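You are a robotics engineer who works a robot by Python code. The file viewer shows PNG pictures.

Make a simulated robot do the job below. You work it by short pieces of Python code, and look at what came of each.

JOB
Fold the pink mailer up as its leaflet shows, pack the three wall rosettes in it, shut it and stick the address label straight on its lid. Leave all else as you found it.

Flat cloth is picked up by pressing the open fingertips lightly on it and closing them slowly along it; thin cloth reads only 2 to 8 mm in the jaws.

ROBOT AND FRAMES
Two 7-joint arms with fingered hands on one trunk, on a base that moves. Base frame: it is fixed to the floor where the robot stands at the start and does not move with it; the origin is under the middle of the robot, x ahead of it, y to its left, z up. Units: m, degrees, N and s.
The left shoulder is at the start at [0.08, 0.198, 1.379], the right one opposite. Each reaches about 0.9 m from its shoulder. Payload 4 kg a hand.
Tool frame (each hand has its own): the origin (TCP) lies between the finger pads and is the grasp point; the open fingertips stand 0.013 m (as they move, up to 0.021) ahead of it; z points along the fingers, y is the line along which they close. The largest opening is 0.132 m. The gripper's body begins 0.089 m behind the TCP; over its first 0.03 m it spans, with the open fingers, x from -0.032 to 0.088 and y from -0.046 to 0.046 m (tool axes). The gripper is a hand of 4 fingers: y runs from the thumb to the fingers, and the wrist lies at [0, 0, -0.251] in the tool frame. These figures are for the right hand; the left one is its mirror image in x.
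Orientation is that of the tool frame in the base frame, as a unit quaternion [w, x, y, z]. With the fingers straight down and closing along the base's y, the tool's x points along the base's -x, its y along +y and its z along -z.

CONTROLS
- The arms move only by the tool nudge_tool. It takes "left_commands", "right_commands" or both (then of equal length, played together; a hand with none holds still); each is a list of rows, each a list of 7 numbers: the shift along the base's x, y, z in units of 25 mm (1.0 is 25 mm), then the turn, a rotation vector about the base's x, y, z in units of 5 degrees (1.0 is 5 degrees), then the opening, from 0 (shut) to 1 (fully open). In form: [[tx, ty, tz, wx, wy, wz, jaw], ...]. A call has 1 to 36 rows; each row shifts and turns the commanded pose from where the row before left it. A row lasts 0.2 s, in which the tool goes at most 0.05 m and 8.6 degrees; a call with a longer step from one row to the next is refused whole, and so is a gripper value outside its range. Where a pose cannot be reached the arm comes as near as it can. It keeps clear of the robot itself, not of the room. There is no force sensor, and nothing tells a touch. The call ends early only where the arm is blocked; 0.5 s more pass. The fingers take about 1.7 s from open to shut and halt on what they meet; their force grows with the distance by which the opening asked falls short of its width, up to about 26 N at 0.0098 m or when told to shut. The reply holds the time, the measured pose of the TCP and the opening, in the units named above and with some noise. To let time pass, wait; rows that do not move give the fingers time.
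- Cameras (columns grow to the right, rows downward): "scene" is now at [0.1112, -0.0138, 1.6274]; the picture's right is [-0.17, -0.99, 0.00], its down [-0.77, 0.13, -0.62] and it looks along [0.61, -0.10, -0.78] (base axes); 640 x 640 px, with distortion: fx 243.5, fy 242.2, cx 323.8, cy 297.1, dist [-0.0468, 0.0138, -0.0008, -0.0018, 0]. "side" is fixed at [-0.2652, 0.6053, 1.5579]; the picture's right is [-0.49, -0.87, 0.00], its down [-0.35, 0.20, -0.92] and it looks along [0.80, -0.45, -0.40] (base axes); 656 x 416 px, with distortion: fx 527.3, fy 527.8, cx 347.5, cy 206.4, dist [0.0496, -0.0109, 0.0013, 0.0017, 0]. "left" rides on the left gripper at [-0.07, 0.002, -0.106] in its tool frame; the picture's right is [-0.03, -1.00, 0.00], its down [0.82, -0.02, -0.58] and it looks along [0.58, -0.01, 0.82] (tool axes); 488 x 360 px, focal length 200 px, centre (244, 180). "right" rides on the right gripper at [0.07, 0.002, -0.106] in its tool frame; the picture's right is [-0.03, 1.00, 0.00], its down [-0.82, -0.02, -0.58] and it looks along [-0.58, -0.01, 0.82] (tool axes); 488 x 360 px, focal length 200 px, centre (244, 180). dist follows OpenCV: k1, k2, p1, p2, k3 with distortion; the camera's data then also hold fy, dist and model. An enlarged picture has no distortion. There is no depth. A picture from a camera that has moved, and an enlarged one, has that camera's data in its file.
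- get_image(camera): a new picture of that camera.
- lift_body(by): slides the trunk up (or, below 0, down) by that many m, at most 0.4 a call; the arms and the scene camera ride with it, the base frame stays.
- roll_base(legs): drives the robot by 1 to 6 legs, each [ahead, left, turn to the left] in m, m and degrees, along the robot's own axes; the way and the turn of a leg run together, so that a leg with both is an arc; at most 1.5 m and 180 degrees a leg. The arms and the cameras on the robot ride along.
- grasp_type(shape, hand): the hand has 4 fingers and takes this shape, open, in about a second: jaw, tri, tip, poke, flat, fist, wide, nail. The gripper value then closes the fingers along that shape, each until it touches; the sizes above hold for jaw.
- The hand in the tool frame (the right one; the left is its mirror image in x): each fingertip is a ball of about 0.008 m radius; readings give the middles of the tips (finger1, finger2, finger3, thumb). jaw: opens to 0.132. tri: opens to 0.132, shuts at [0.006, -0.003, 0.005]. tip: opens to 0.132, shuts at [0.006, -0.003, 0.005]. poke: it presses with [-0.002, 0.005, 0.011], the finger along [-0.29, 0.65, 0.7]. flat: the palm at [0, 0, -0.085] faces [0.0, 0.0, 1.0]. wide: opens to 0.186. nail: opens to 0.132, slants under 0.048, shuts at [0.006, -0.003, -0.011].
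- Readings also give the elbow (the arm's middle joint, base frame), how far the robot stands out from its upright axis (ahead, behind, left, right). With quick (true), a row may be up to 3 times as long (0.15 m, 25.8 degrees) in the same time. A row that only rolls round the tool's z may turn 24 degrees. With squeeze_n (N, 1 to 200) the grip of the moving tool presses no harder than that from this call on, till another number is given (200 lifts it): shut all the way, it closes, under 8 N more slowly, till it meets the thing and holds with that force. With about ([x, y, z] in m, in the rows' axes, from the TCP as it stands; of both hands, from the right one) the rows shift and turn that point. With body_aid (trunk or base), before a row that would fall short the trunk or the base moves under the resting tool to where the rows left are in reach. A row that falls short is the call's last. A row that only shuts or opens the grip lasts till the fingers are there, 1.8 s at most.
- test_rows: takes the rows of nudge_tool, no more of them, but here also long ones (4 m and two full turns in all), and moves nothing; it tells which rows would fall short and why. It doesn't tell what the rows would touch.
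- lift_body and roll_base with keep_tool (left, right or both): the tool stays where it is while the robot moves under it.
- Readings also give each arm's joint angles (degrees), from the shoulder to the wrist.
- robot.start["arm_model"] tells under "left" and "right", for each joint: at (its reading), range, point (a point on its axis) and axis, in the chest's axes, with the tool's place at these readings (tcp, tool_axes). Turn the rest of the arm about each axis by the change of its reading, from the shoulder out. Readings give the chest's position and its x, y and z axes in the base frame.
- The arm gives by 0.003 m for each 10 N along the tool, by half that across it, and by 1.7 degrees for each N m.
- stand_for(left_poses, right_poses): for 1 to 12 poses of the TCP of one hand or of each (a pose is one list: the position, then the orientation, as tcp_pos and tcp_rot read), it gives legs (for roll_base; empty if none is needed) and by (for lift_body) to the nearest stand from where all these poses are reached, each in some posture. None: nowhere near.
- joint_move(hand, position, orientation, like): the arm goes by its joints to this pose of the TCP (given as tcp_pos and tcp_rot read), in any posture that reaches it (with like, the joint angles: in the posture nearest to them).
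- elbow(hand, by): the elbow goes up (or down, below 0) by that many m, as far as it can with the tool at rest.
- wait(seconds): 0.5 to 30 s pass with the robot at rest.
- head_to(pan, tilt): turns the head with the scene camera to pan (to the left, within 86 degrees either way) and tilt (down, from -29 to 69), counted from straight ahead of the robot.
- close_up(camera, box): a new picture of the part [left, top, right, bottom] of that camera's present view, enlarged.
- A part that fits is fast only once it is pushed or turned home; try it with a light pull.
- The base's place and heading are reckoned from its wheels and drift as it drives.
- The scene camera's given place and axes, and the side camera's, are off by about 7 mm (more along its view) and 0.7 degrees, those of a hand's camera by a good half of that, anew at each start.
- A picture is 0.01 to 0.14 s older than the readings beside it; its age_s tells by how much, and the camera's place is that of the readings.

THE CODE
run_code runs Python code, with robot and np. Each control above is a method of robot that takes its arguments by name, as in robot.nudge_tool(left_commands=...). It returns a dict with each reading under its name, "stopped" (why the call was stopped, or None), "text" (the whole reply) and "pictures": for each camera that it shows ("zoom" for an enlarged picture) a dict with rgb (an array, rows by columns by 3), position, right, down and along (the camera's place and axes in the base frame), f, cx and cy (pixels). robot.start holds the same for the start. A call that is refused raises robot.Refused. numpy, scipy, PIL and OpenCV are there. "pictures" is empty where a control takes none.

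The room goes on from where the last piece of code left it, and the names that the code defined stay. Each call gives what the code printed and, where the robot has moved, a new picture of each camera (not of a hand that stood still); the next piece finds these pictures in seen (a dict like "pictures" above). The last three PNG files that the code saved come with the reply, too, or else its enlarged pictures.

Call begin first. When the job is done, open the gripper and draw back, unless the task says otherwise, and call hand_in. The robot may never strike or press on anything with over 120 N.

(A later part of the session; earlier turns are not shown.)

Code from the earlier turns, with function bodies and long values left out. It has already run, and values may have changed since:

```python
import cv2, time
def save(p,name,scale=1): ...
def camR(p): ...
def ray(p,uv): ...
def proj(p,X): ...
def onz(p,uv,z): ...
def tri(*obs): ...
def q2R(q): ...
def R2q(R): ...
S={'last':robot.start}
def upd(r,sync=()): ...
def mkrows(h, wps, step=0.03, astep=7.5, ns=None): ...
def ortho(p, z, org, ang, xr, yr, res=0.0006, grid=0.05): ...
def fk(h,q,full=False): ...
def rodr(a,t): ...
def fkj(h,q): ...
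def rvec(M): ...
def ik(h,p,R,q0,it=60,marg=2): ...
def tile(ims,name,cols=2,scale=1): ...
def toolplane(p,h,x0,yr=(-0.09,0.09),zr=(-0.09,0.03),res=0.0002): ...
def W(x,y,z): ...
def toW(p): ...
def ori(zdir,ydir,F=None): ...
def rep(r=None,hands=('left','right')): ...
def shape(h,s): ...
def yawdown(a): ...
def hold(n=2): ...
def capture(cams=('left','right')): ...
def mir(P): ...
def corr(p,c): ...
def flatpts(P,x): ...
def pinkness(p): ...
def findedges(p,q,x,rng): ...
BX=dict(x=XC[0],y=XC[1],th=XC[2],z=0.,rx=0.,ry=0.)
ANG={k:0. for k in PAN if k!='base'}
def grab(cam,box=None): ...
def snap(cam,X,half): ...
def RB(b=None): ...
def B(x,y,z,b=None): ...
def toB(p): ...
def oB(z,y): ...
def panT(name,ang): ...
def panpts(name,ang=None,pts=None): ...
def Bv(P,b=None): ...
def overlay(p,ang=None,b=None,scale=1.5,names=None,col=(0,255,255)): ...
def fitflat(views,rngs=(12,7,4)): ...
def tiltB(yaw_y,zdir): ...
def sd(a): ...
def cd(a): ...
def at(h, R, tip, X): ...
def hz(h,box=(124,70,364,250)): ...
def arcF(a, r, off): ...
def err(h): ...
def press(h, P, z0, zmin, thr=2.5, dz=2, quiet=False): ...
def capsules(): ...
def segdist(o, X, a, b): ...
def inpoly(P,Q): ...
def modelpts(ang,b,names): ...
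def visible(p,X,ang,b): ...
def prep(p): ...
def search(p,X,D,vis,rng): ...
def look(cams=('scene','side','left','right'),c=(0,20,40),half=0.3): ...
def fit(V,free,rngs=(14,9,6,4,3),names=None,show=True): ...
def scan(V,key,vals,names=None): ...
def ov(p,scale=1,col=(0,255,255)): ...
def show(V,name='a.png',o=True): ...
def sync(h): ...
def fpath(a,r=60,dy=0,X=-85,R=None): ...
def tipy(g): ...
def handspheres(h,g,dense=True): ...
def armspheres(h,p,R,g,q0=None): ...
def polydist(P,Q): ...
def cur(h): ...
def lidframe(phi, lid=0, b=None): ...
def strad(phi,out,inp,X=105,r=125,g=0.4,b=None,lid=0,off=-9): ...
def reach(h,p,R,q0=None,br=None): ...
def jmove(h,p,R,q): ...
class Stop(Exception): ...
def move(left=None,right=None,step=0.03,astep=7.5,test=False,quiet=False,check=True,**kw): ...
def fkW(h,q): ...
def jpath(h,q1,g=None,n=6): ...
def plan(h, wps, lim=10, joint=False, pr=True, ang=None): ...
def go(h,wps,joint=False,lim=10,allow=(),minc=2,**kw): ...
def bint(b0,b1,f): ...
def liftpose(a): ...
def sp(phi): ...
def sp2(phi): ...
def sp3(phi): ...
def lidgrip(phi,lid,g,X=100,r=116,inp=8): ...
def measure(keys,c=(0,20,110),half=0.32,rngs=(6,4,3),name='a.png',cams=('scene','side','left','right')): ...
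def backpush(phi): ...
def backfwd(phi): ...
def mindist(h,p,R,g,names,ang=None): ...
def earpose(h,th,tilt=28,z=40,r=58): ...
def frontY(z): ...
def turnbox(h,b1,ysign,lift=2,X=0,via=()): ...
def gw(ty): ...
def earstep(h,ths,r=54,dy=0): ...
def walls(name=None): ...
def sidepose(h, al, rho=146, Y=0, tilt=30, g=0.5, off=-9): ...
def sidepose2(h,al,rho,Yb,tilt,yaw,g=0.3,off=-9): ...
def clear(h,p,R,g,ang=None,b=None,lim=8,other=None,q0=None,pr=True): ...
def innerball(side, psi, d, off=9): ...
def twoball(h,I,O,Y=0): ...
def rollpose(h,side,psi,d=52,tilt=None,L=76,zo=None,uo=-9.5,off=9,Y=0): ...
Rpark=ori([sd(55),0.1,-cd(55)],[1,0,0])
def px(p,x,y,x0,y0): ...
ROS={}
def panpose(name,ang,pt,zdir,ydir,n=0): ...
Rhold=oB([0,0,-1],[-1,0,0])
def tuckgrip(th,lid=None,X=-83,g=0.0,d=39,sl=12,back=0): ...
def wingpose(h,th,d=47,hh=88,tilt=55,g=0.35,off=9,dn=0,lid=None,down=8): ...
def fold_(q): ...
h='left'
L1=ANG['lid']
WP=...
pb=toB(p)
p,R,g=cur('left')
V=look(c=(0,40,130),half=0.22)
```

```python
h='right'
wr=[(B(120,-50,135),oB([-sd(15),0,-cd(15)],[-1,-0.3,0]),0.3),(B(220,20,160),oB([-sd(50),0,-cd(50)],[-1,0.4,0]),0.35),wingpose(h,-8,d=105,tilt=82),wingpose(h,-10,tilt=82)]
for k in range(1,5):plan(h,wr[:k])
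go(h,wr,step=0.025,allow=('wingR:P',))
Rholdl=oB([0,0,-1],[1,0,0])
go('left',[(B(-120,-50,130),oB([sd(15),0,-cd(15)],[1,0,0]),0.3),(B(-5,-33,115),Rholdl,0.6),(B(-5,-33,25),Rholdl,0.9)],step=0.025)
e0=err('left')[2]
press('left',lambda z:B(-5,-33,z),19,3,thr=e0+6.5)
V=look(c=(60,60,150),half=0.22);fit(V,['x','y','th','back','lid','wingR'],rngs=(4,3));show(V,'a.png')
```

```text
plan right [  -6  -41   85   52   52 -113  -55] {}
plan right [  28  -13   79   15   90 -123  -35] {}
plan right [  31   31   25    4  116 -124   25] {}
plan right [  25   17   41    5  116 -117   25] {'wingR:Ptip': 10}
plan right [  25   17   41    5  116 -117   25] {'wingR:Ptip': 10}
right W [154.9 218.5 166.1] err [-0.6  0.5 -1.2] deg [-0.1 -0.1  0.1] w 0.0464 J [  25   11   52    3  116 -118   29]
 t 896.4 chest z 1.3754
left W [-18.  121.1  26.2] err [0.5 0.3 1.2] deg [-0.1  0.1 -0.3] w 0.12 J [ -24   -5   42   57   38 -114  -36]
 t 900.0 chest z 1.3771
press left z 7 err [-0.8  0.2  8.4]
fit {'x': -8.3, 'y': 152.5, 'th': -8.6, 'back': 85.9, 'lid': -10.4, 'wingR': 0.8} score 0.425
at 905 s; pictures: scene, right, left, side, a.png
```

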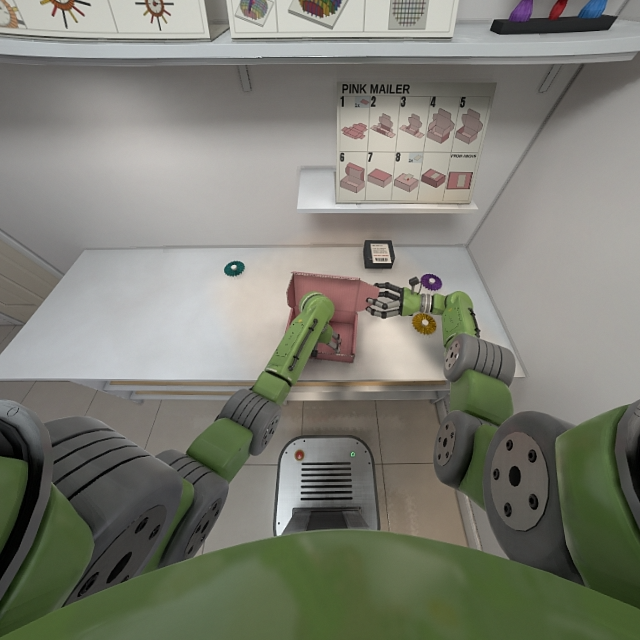

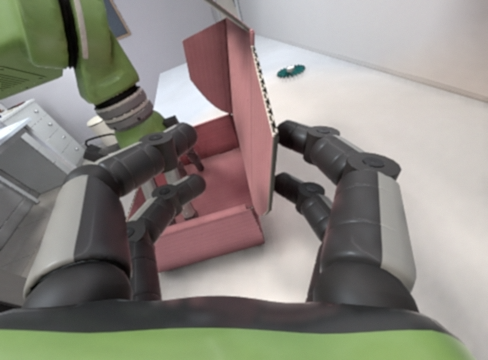

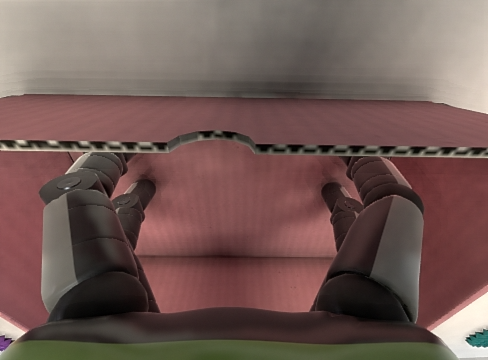

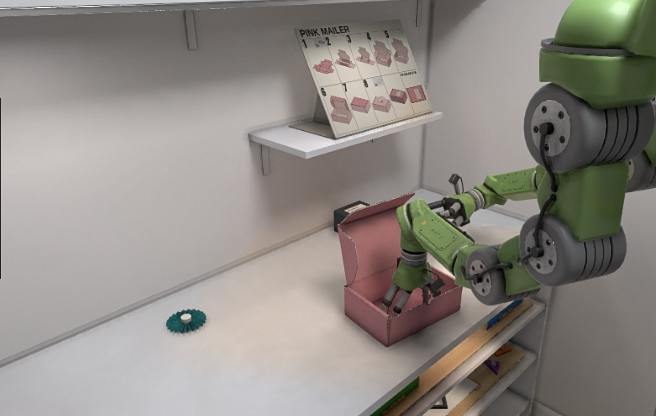

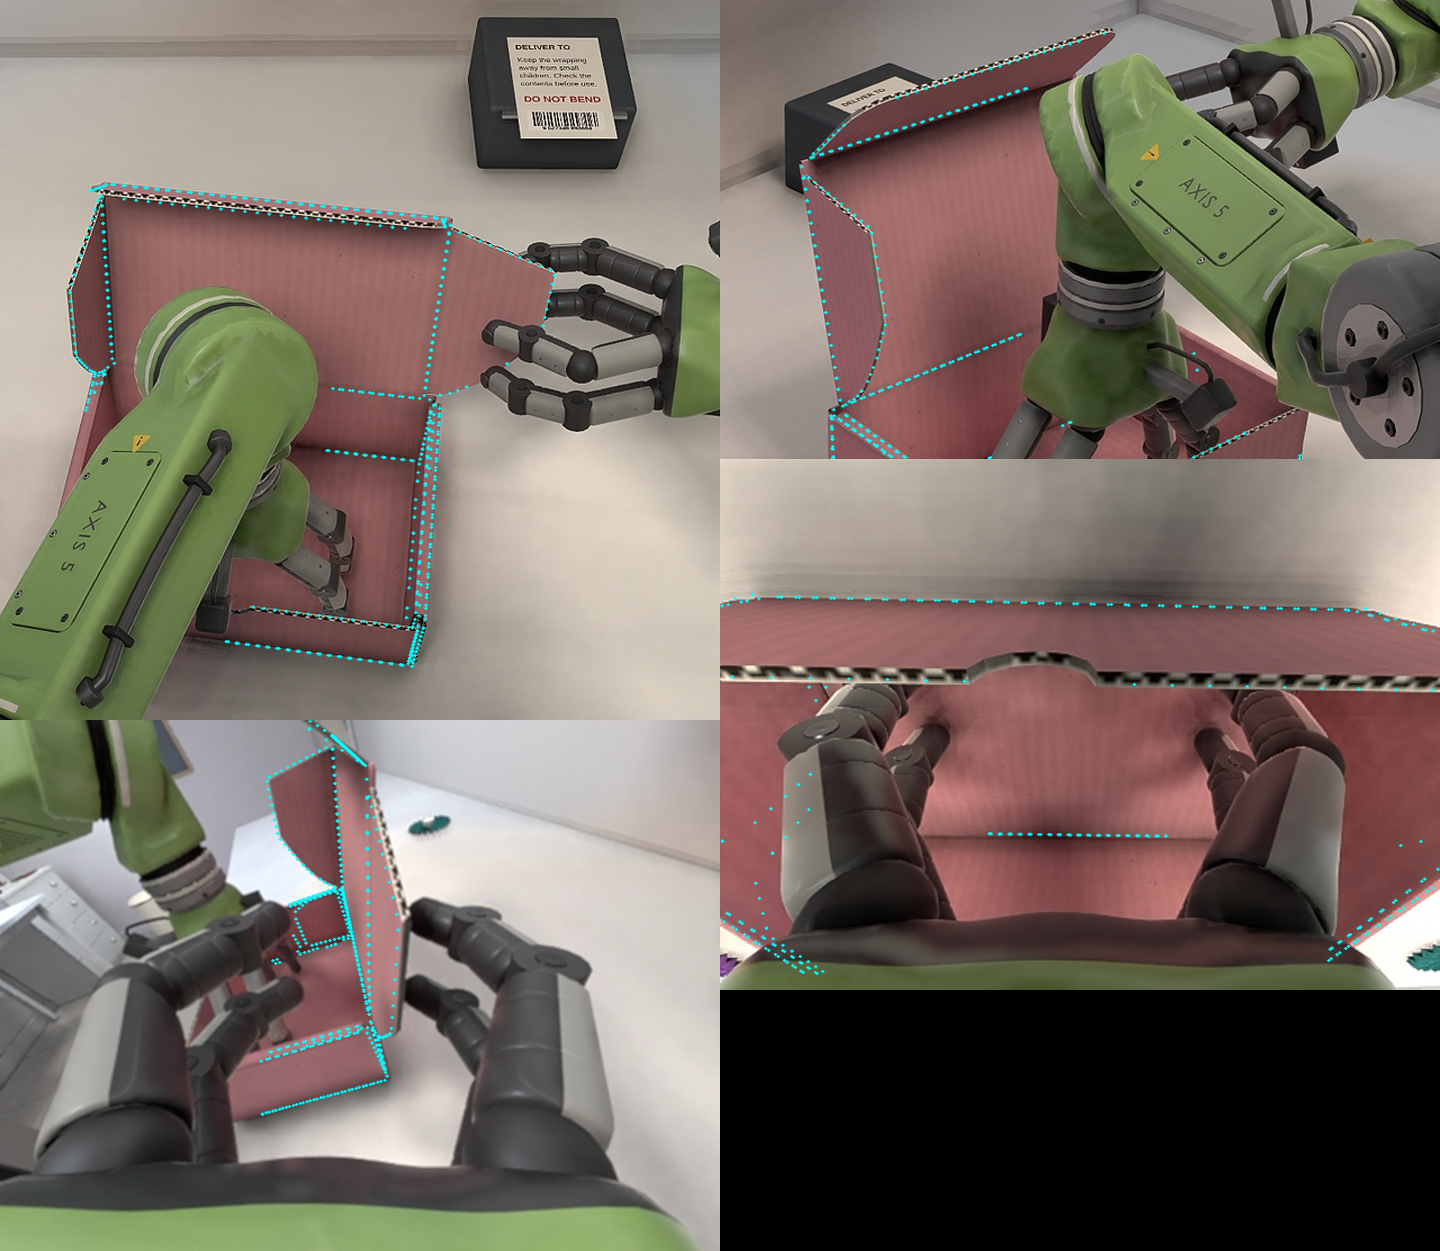

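```python
h='right'
WP=[wingpose(h,th,tilt=t,dn=dn,d=d) for th,t,dn,d in [(0,82,0,47),(10,80,10,47),(25,78,18,47),(45,76,20,46),(60,76,17,45),(75,78,11,44),(88,80,5,43)]]
q=None
for w in WP: ok,q=reach(h,w[0],w[1],q);print(q,round(fold_(q),2),end=' | ')
move(right=WP,step=0.006,astep=3)
ANG.update(wingR=90,lid=ANG['lid']+3,back=88)
V=look(c=(80,70,160),half=0.2);scan(V,'lid',range(-16,8,2));scan(V,'wingR',range(76,106,3));fit(V,['back','lid','tuck','wingR'],rngs=(6,4,3));show(V,'a.png')
```

```text
[  25.   11.   51.    4.  116. -118.   28.] -0.08 | [  26.    0.   62.    5.  116. -117.   30.] 0.03 | [  26.  -10.   71.    8.  115. -115.   30.] 0.13 | [  26.  -20.   79.   11.  114. -112.   30.] 0.23 | [  25.  -22.   81.   12.  114. -111.   30.] 0.25 | [  23.  -20.   79.   11.  114. -112.   30.] 0.23 | [  22.  -17.   76.   10.  115. -112.   30.] 0.2 | right W [114.4 159.9 184.2] err [ 2.9 -2.   0.6] deg [ 0.   0.2 -0.3] w 0.0464 J [  23  -19   71   23  116 -114   36]
 t 909.3 chest z 1.3765
fit {'back': 88.9, 'lid': -3.0, 'tuck': 59.0, 'wingR': 90.3} score 0.47
at 909 s; pictures: scene, right, side, a.png
```

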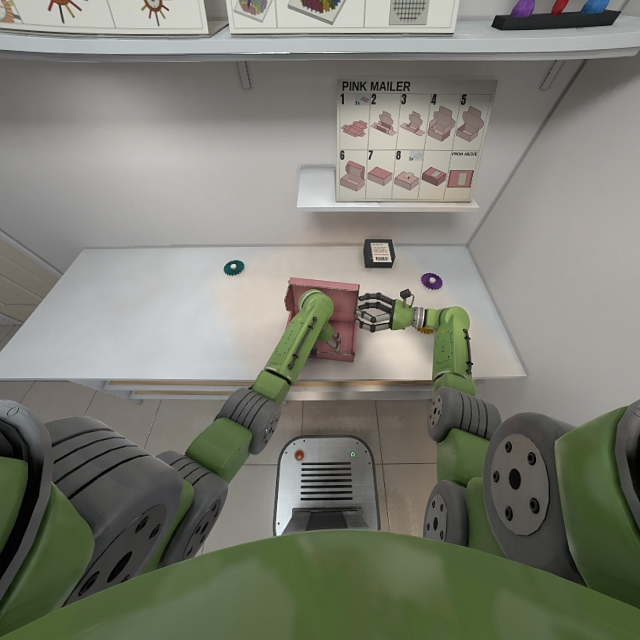

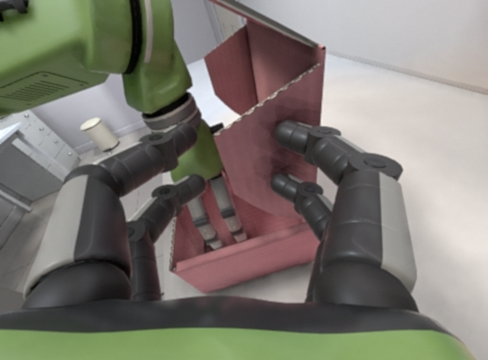

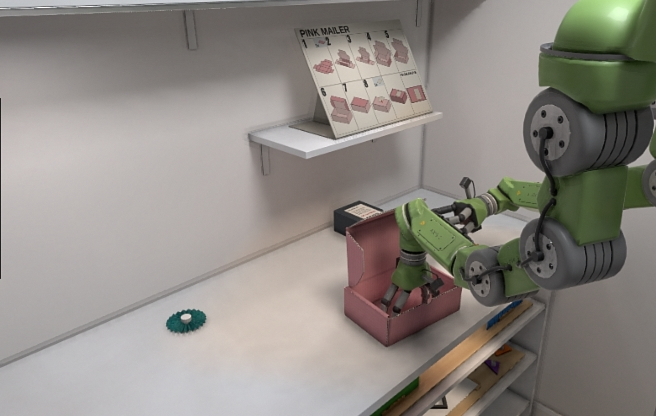

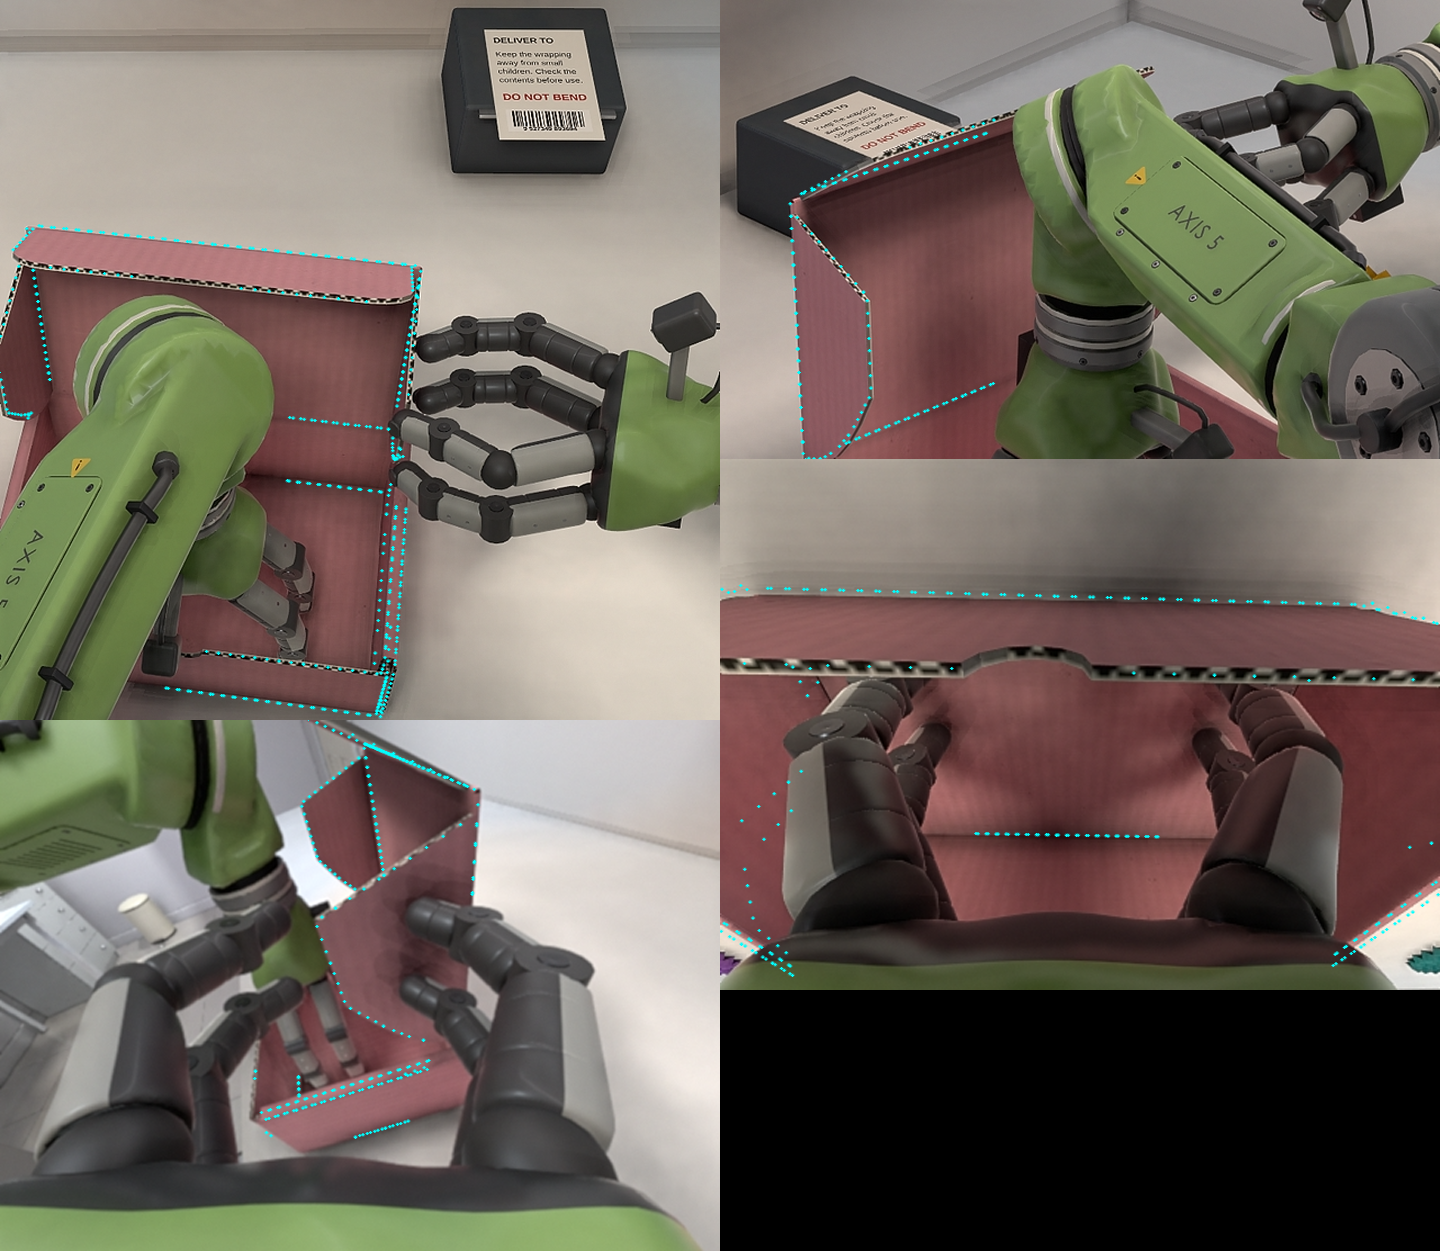

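```python
p,R,g=cur(h)
move(right=[(p+RB().apply([0.035,0.004,0]),R,g)],step=0.01,quiet=True)
ANG.update(wingR=57)
V=look(c=(80,70,160),half=0.2);scan(V,'lid',range(-16,8,2));scan(V,'wingR',range(48,70,3));fit(V,['back','lid','wingR'],rngs=(6,4,3))
L1=ANG['lid'];BK=ANG['back']
WP=[wingpose(h,th,tilt=t,d=41,lid=l,off=10.5) for th,t,l in[(52,82,L1),(70,82,L1),(90,82,L1),(105,82,L1-2),(115,82,L1-4),(123,82,L1-6)]]
plan(h,WP[-1:],lim=15,ang={'wingR':124,'lid':L1-6})
move(right=WP,step=0.006,astep=3)
ANG.update(wingR=122,lid=L1-6)
V=look(c=(80,70,160),half=0.2);scan(V,'lid',range(-20,2,2));scan(V,'wingR',range(108,136,2));fit(V,['back','lid','tuck','wingR'],rngs=(5,4,3));show(V,'a.png')
```

```text
fit {'back': 89.2, 'lid': -3.1, 'wingR': 53.8} score 0.457
plan right [  19  -18   68   24  116 -111   30] {'wingR:Ptip': 0, 'wingR:Pd': 4, 'wingR:Pm': 15}
right W [ 88.3 159.5 177.2] err [ 0.2 -0.5 -0.5] deg [ 0.1 -0.1 -0.3] w 0.0461 J [  19  -19   68   25  116 -111   30]
 t 915.0 chest z 1.3765
fit {'back': 88.2, 'lid': -8.5, 'tuck': 59.0, 'wingR': 123.6} score 0.476
at 915 s; pictures: scene, right, side, a.png
```

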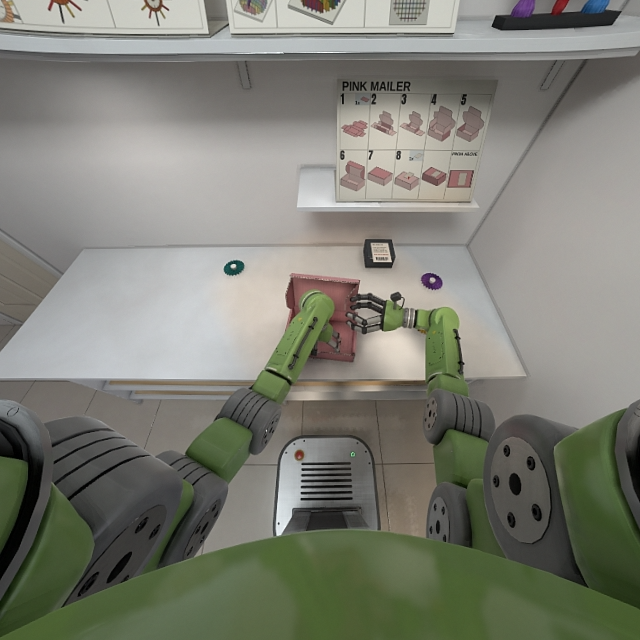

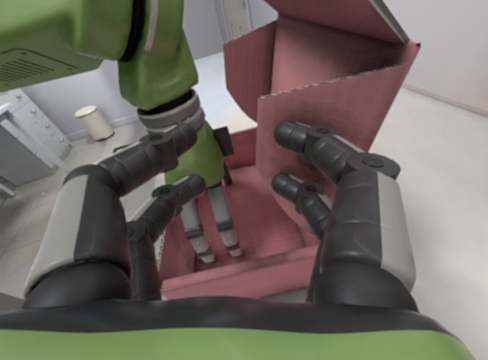

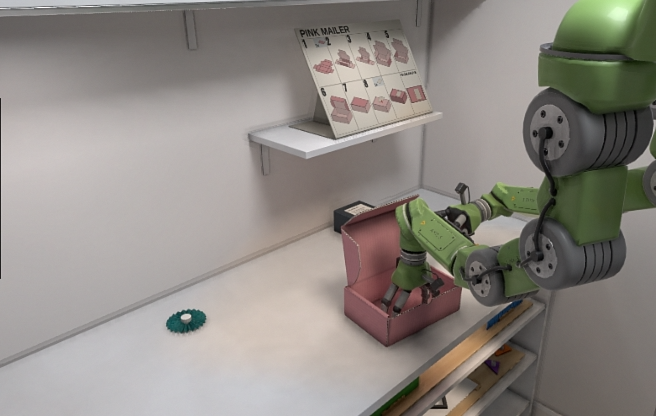

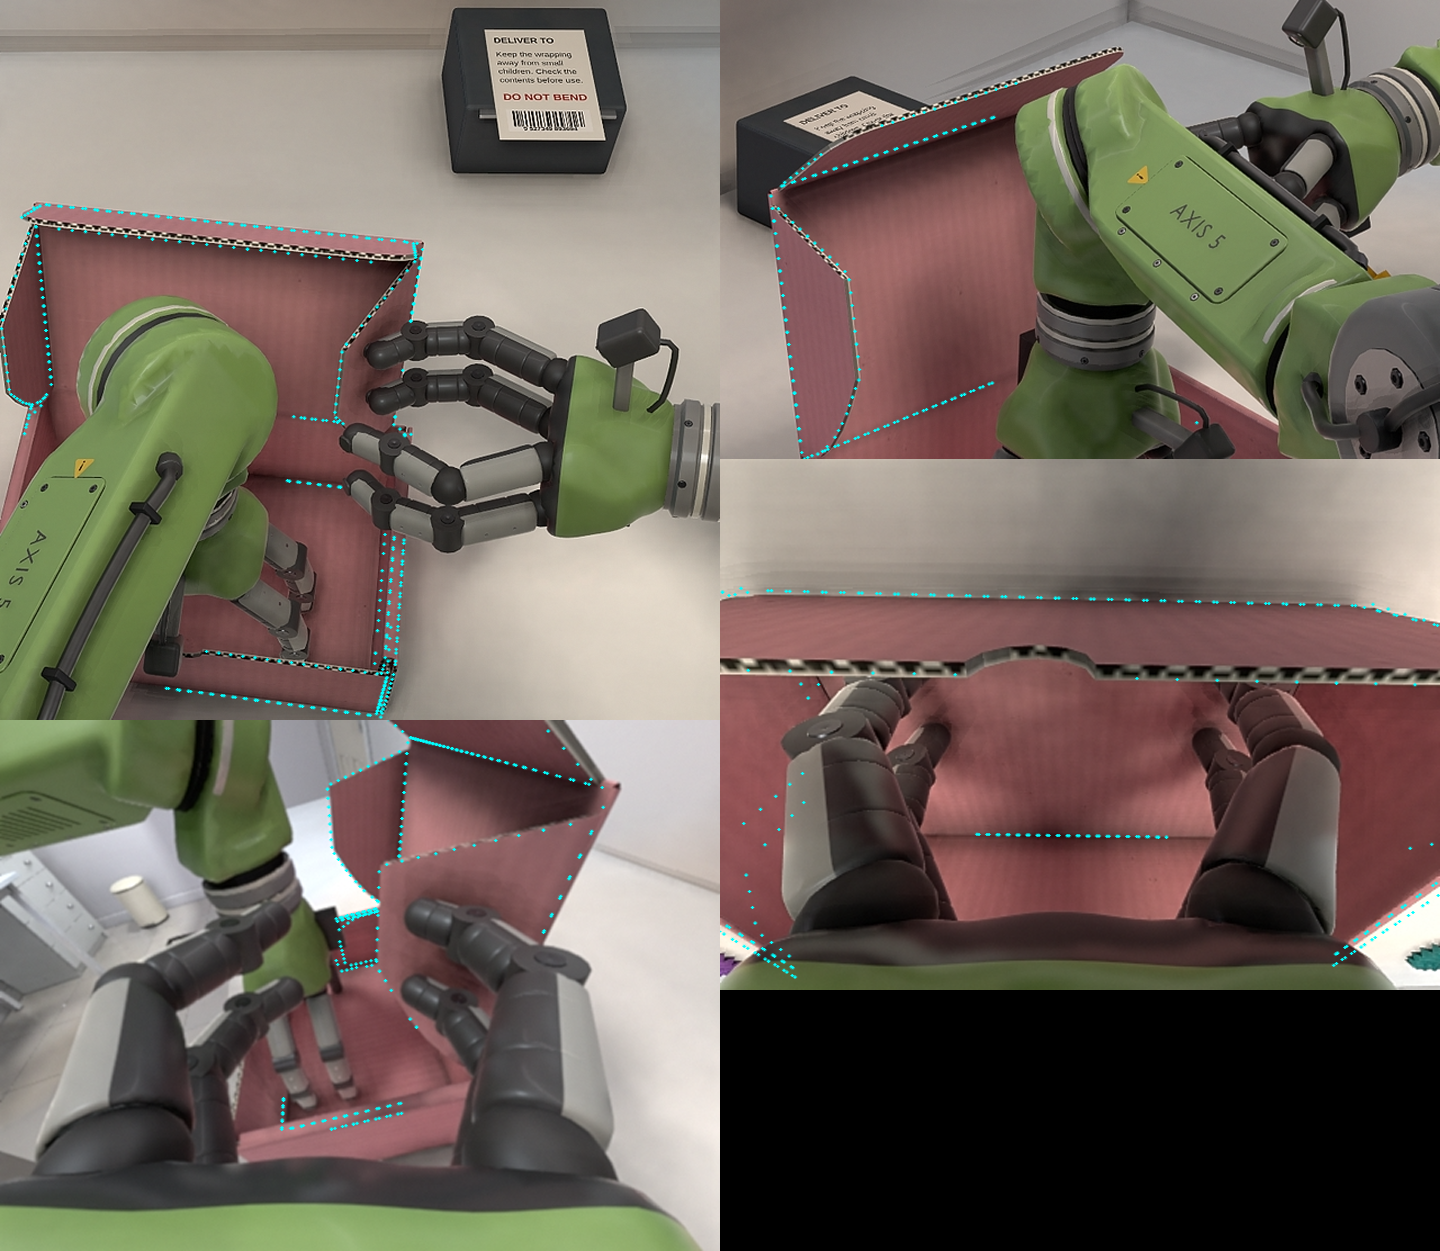

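```python
ANG['back']=BK
move(right=[wingpose(h,132,tilt=82,d=41,lid=L1-9,off=10.5)],step=0.003,astep=3,quiet=True)
ANG.update(wingR=131,lid=L1-9)
V=look(c=(80,70,160),half=0.2);fit(V,['back','lid','wingR'],rngs=(5,4,3))
p,R,g=cur(h)
move(right=[(p+RB().apply([0.03,0.0,0]),R,g),(p+RB().apply([0.085,-0.01,0.0]),R,g)],step=0.01)
ANG.update(wingR=86,back=87)
V=look(c=(60,70,160),half=0.22);scan(V,'lid',range(-26,2,2));scan(V,'wingR',range(74,98,2));fit(V,['x','y','th','back','lid','tuck','wingL','wingR'],rngs=(5,4,3));show(V,'a.png')
```

```text
fit {'back': 82.5, 'lid': -4.5, 'wingR': 128.7} score 0.416
right W [165.3 144.7 179.1] err [-0.5 -1.3 -0.8] deg [ 0.2 -0.2 -0.1] w 0.0461 J [  30  -13   67   19  121 -128   38]
 t 918.6 chest z 1.3764
fit {'x': -8.2, 'y': 153.4, 'th': -8.5, 'back': 85.4, 'lid': -12.4, 'tuck': 58.6, 'wingL': 85.7, 'wingR': 87.0} score 0.443
at 919 s; pictures: scene, right, side, a.png
```

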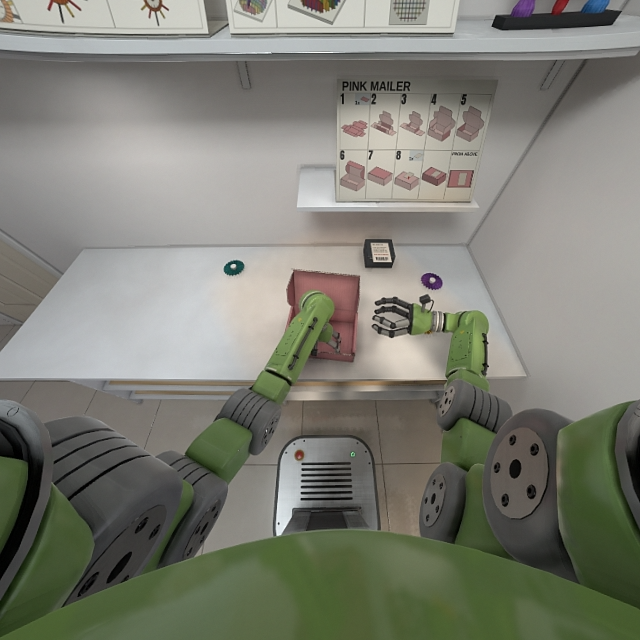

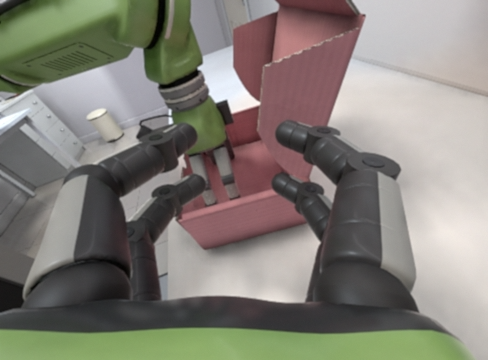

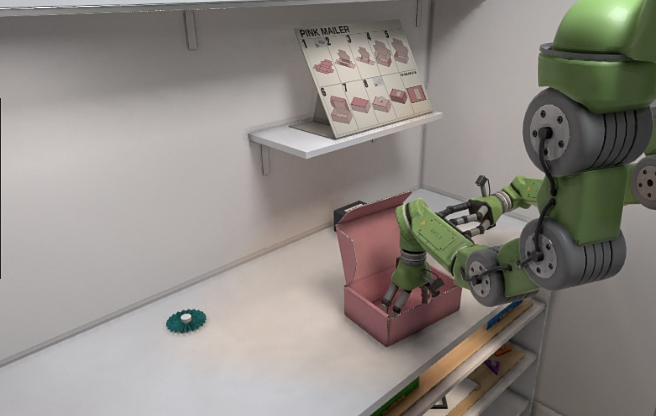

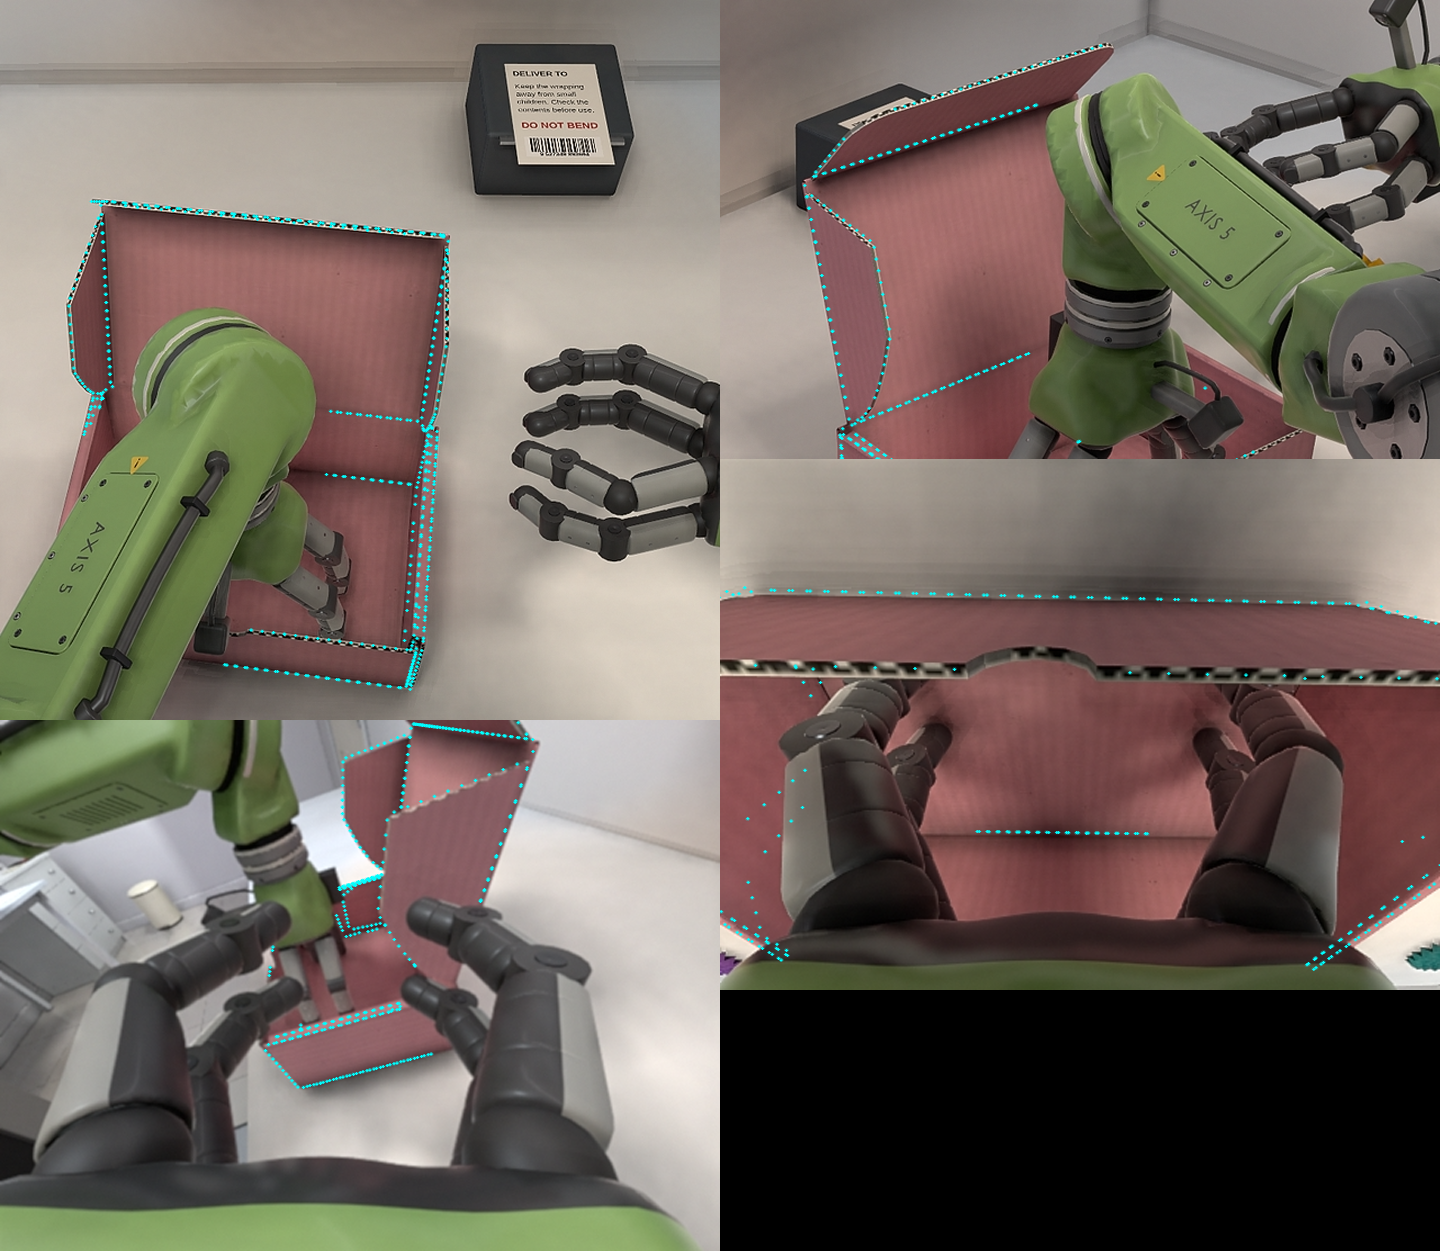

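```python
p,R,g=cur('left');pb=toB(p)
move(left=[(p+np.array([0,0,0.015]),None,None)],step=0.01,quiet=True)
go('left',[(B(pb[0],-33,115),Rholdl,0.3),(B(-130,-70,135),oB([sd(15),0,-cd(15)],[1,0,0]),0.3),(W(-260,90,160),Rpark,0.35)],step=0.025,quiet=True)
Rd=ori([0,0,-1],[-1,0,0]);c=ROS['yellow']
go('right',[(W(260,150,150),ori([-sd(45),0,-cd(45)],[-1,0.5,0]),0.5),(W(c[0],c[1]+10,90),Rd,0.7)],step=0.025,quiet=True)
sync(['left','right'])
Y1=snap('right',W(c[0],c[1],10),0.07)
go('right',[(W(c[0],c[1]-70,50),Rd,0.9)],step=0.025,quiet=True)
Y2=snap('right',W(c[0],c[1],10),0.07)
Y3=snap('side',W(c[0],c[1],10),0.07)
ims=[cv2.resize(p['rgb'],(720,int(720*p['rgb'].shape[0]/p['rgb'].shape[1])),interpolation=cv2.INTER_CUBIC) for p in(Y1,Y2,Y3)];print([i.shape for i in ims])
save(np.vstack([np.hstack(ims[:2]),np.pad(ims[2],((0,0),(0,720),(0,0)))]),'a.png')
```

```text
sync left [-0.8  0.1  2. ]
sync right [-1.4 -0.5 -0.7]
[(531, 720, 3), (531, 720, 3), (458, 720, 3)]
at 931 s; pictures: scene, right, left, side, a.png
```

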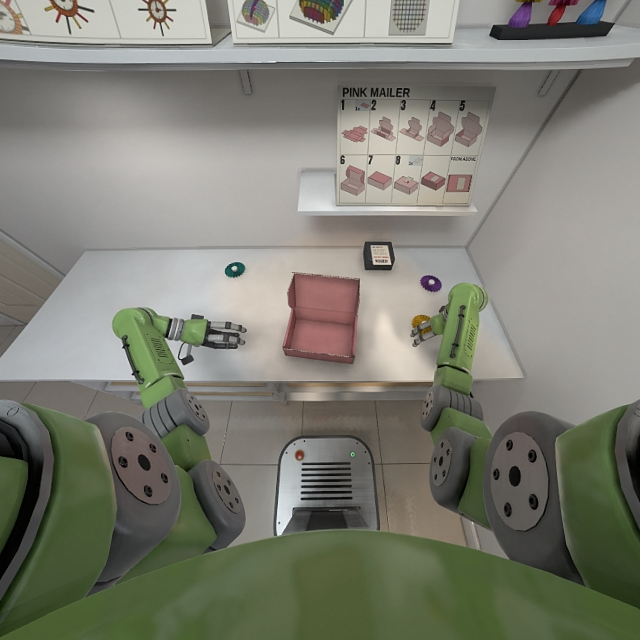

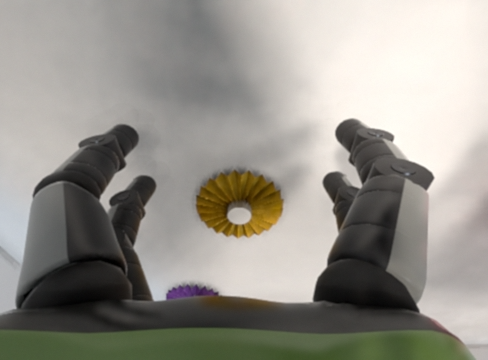

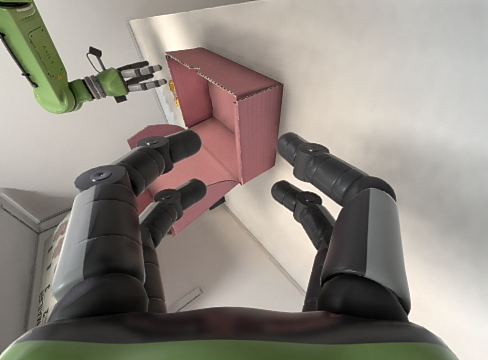

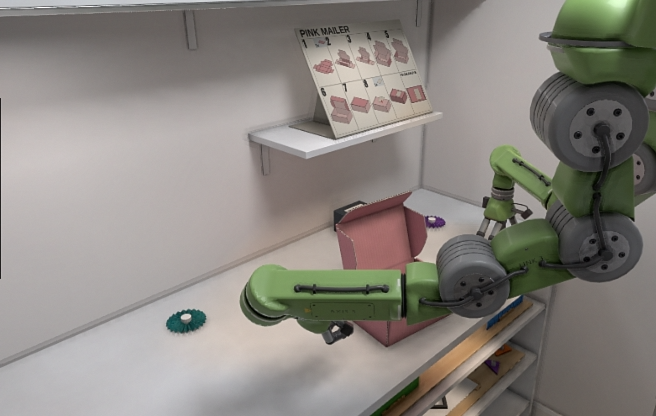

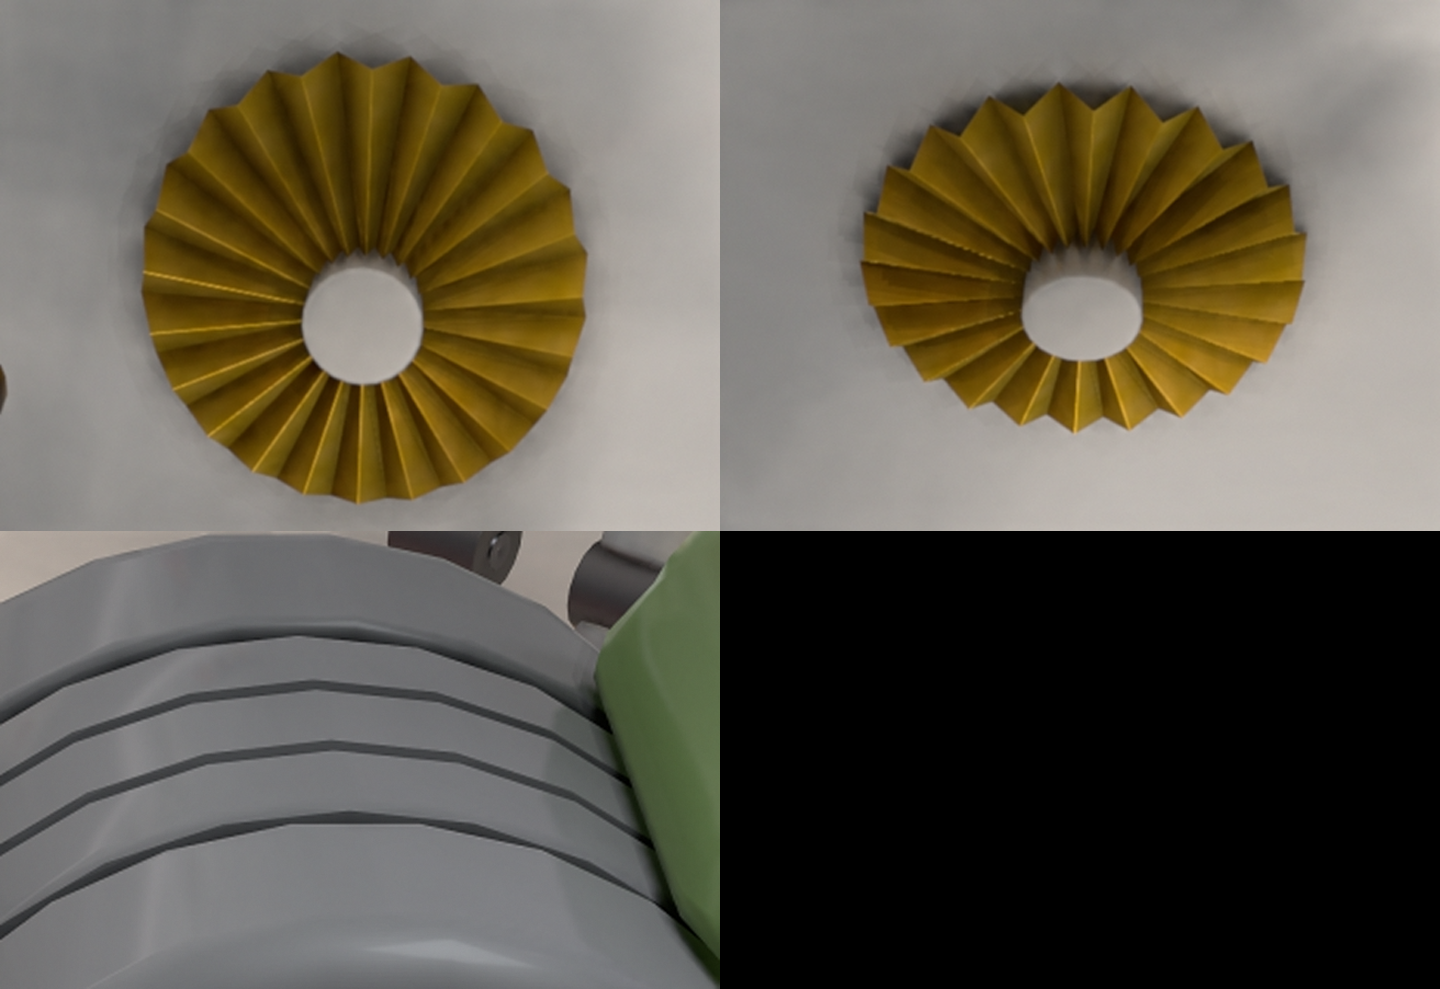

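```python
s=Y1['rgb'].shape[1]/720
def T2(a,b): X,e=tri((Y1,np.array(a)*s),(Y2,(np.array(b)-[720,0])*s));return toW(X),e
print('knob',T2((363,325),(1082,318)))
print('valley near',T2((338,52),(1059,83)),T2((410,57),(1131,87)))
print('ridge near',T2((374,69),(1095,109)),T2((304,77),(1023,114)))
print('ridge far',T2((359,503),(1075,433)),T2((413,500),(1129,431)))
print('ridge at knob',T2((361,264),(1080,262)))
```

```text
knob (array([381.9, 208.2,  14. ]), [0.0002, 0.0002])
valley near (array([384.9, 162.5,  -0.4]), [0.0002, 0.0002]) (array([371.8, 163.6,  -0.3]), [0.0002, 0.0002])
ridge near (array([378.3, 164.7,   5. ]), [0.0002, 0.0002]) (array([391.1, 165.7,   4.7]), [0.0005, 0.0005])
ridge far (array([385.3, 253.1,   6.1]), [0.0002, 0.0002]) (array([372.8, 252.5,   6.2]), [0.0003, 0.0003])
ridge at knob (array([382.1, 197.7,   9.2]), [0.0003, 0.0003])
at 931 s; pictures: none, as the robot has not moved
```

```python
ROS['yellow']=np.array([381.9,208.2,14.2])
move(right=[(W(382,190,70),Rd,None)],quiet=True)
r=shape('right','nail');ims=[]
for g in(0.4,0.3,0.24,0.18):
    r=move(right=[(None,None,g)],quiet=True);r=robot.wait(seconds=0.6);S['last']=r;print(g,r['right_grip_width'],r['right_fingertips'])
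    if g in(0.3,0.18): ims.append(grab('right',[124,90,364,267])['rgb']);ims.append(cv2.resize(snap('scene',cur('right')[0],0.07)['rgb'],(360,360)))
save(np.vstack([np.hstack(ims[:2]),np.hstack(ims[2:])]),'a.png')
```

```text
0.4 0.0525 [[0.0172, 0.0337, -0.0061], [-0.0184, 0.0342, -0.0076], [-0.0181, -0.0338, -0.0073], [0.0178, -0.0347, -0.0075]]
0.3 0.04 [[0.0184, 0.0284, -0.0097], [-0.0181, 0.0274, -0.0105], [-0.0175, -0.0284, -0.0114], [0.0179, -0.0283, -0.0126]]
0.24 0.0302 [[0.0184, 0.0231, -0.012], [-0.018, 0.0232, -0.0111], [-0.0185, -0.024, -0.0101], [0.0185, -0.0243, -0.0109]]
0.18 0.022 [[0.0175, 0.0202, -0.0115], [-0.0175, 0.0197, -0.0107], [-0.0183, -0.0193, -0.0108], [0.0178, -0.0191, -0.0111]]
at 941 s; pictures: scene, right, side, a.png
```

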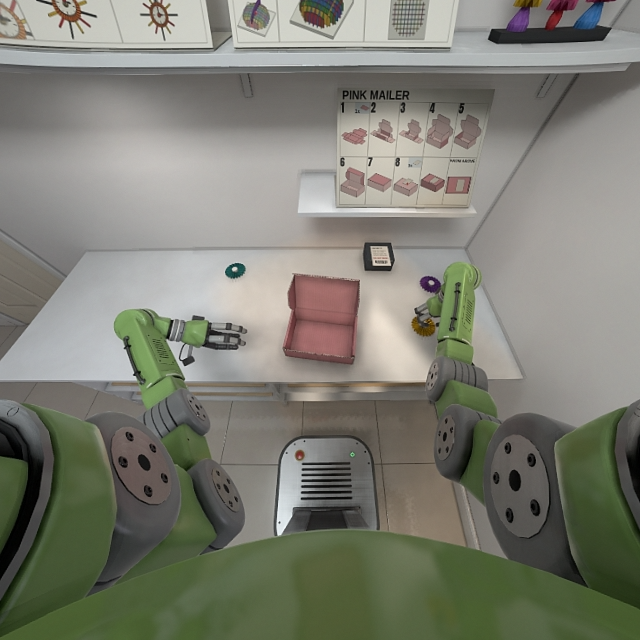

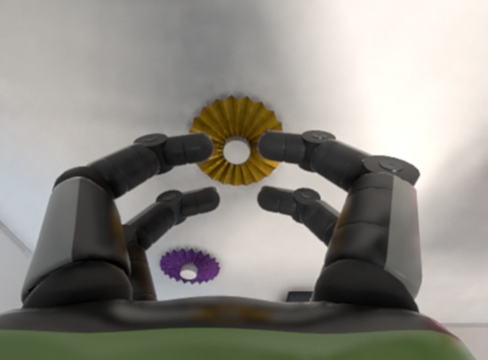

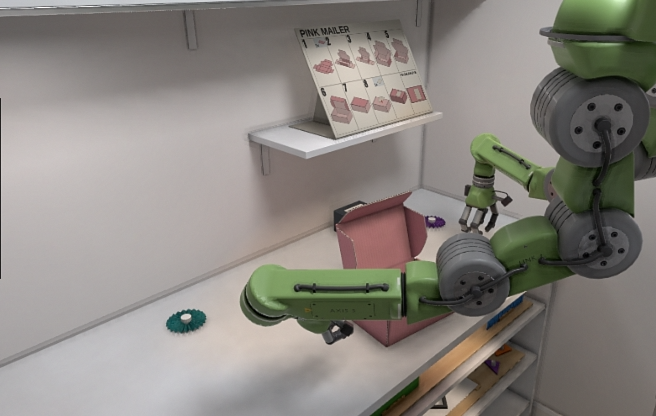

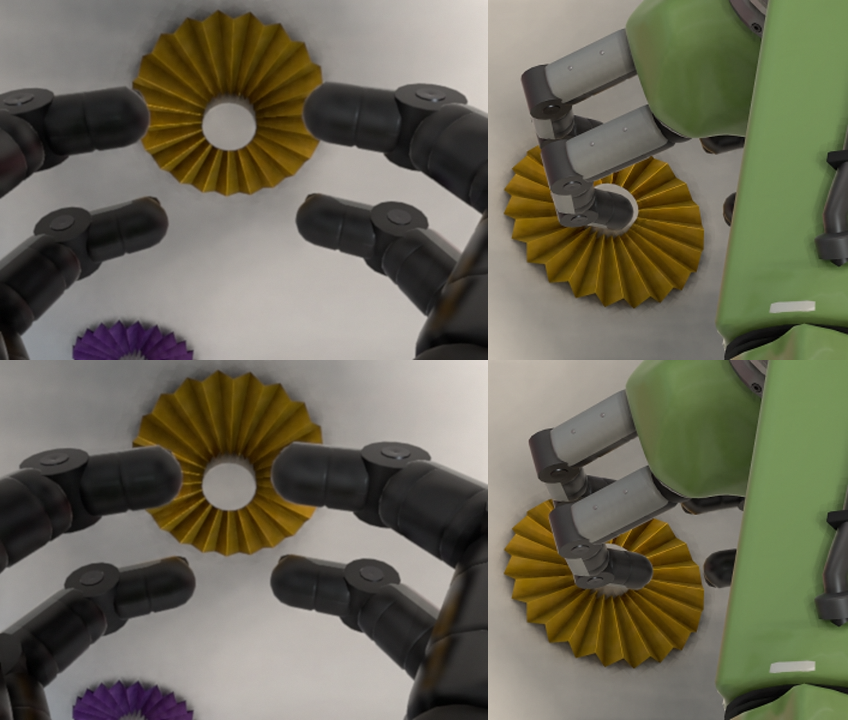

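```python
shape('right','jaw');move(right=[(None,None,0.32)],quiet=True)
def knobpose(h,c,R,z,px=None):
    px=(-18 if h=='right' else 18) if px is None else px
    return at(h,R,(px,0,5),W(c[0],c[1],z))
c=ROS['yellow']
move(right=[(knobpose('right',c,Rd,40),Rd,0.32),(knobpose('right',c,Rd,22),Rd,0.32)],step=0.015)
sync(['right'])
move(right=[(knobpose('right',c,Rd,21),Rd,0.32)],quiet=True)
for z in(19,17.5,16,14.5,13):
    r=move(right=[(knobpose('right',c,Rd,z),None,None)],quiet=True,step=0.005);print(z,err('right'),np.round(np.array(r['right_fingertips'])[:,2]*1000,1))
    if err('right')[2]>2.2:break
ims=[grab('right',[124,110,364,287])['rgb'],cv2.resize(snap('scene',W(*c),0.07)['rgb'],(360,360))];save(np.hstack(ims),'a.png')
```

```text
right W [382.4 189.4  27.1] err [ 0.5 -0.8  0.1] deg [-0.1  0.   0.1] w 0.0421 J [  22   20   15   54   35 -108  -78]
 t 945.6 chest z 1.3962
sync right [ 0.4 -0.8  0.5]
19 [ 0.6 -0.7  1.6] [4.6 6.  5.1 5.4]
17.5 [ 0.9 -0.6 -1.2] [4.6 6.  5.1 5.4]
16 [0.5 1.  0.5] [4.6 6.  5.1 5.4]
14.5 [0.5 0.9 1.9] [4.6 6.  5.1 5.4]
13 [0.8 1.1 3.1] [4.6 6.  5.1 5.4]
at 950 s; pictures: scene, right, side, a.png
```

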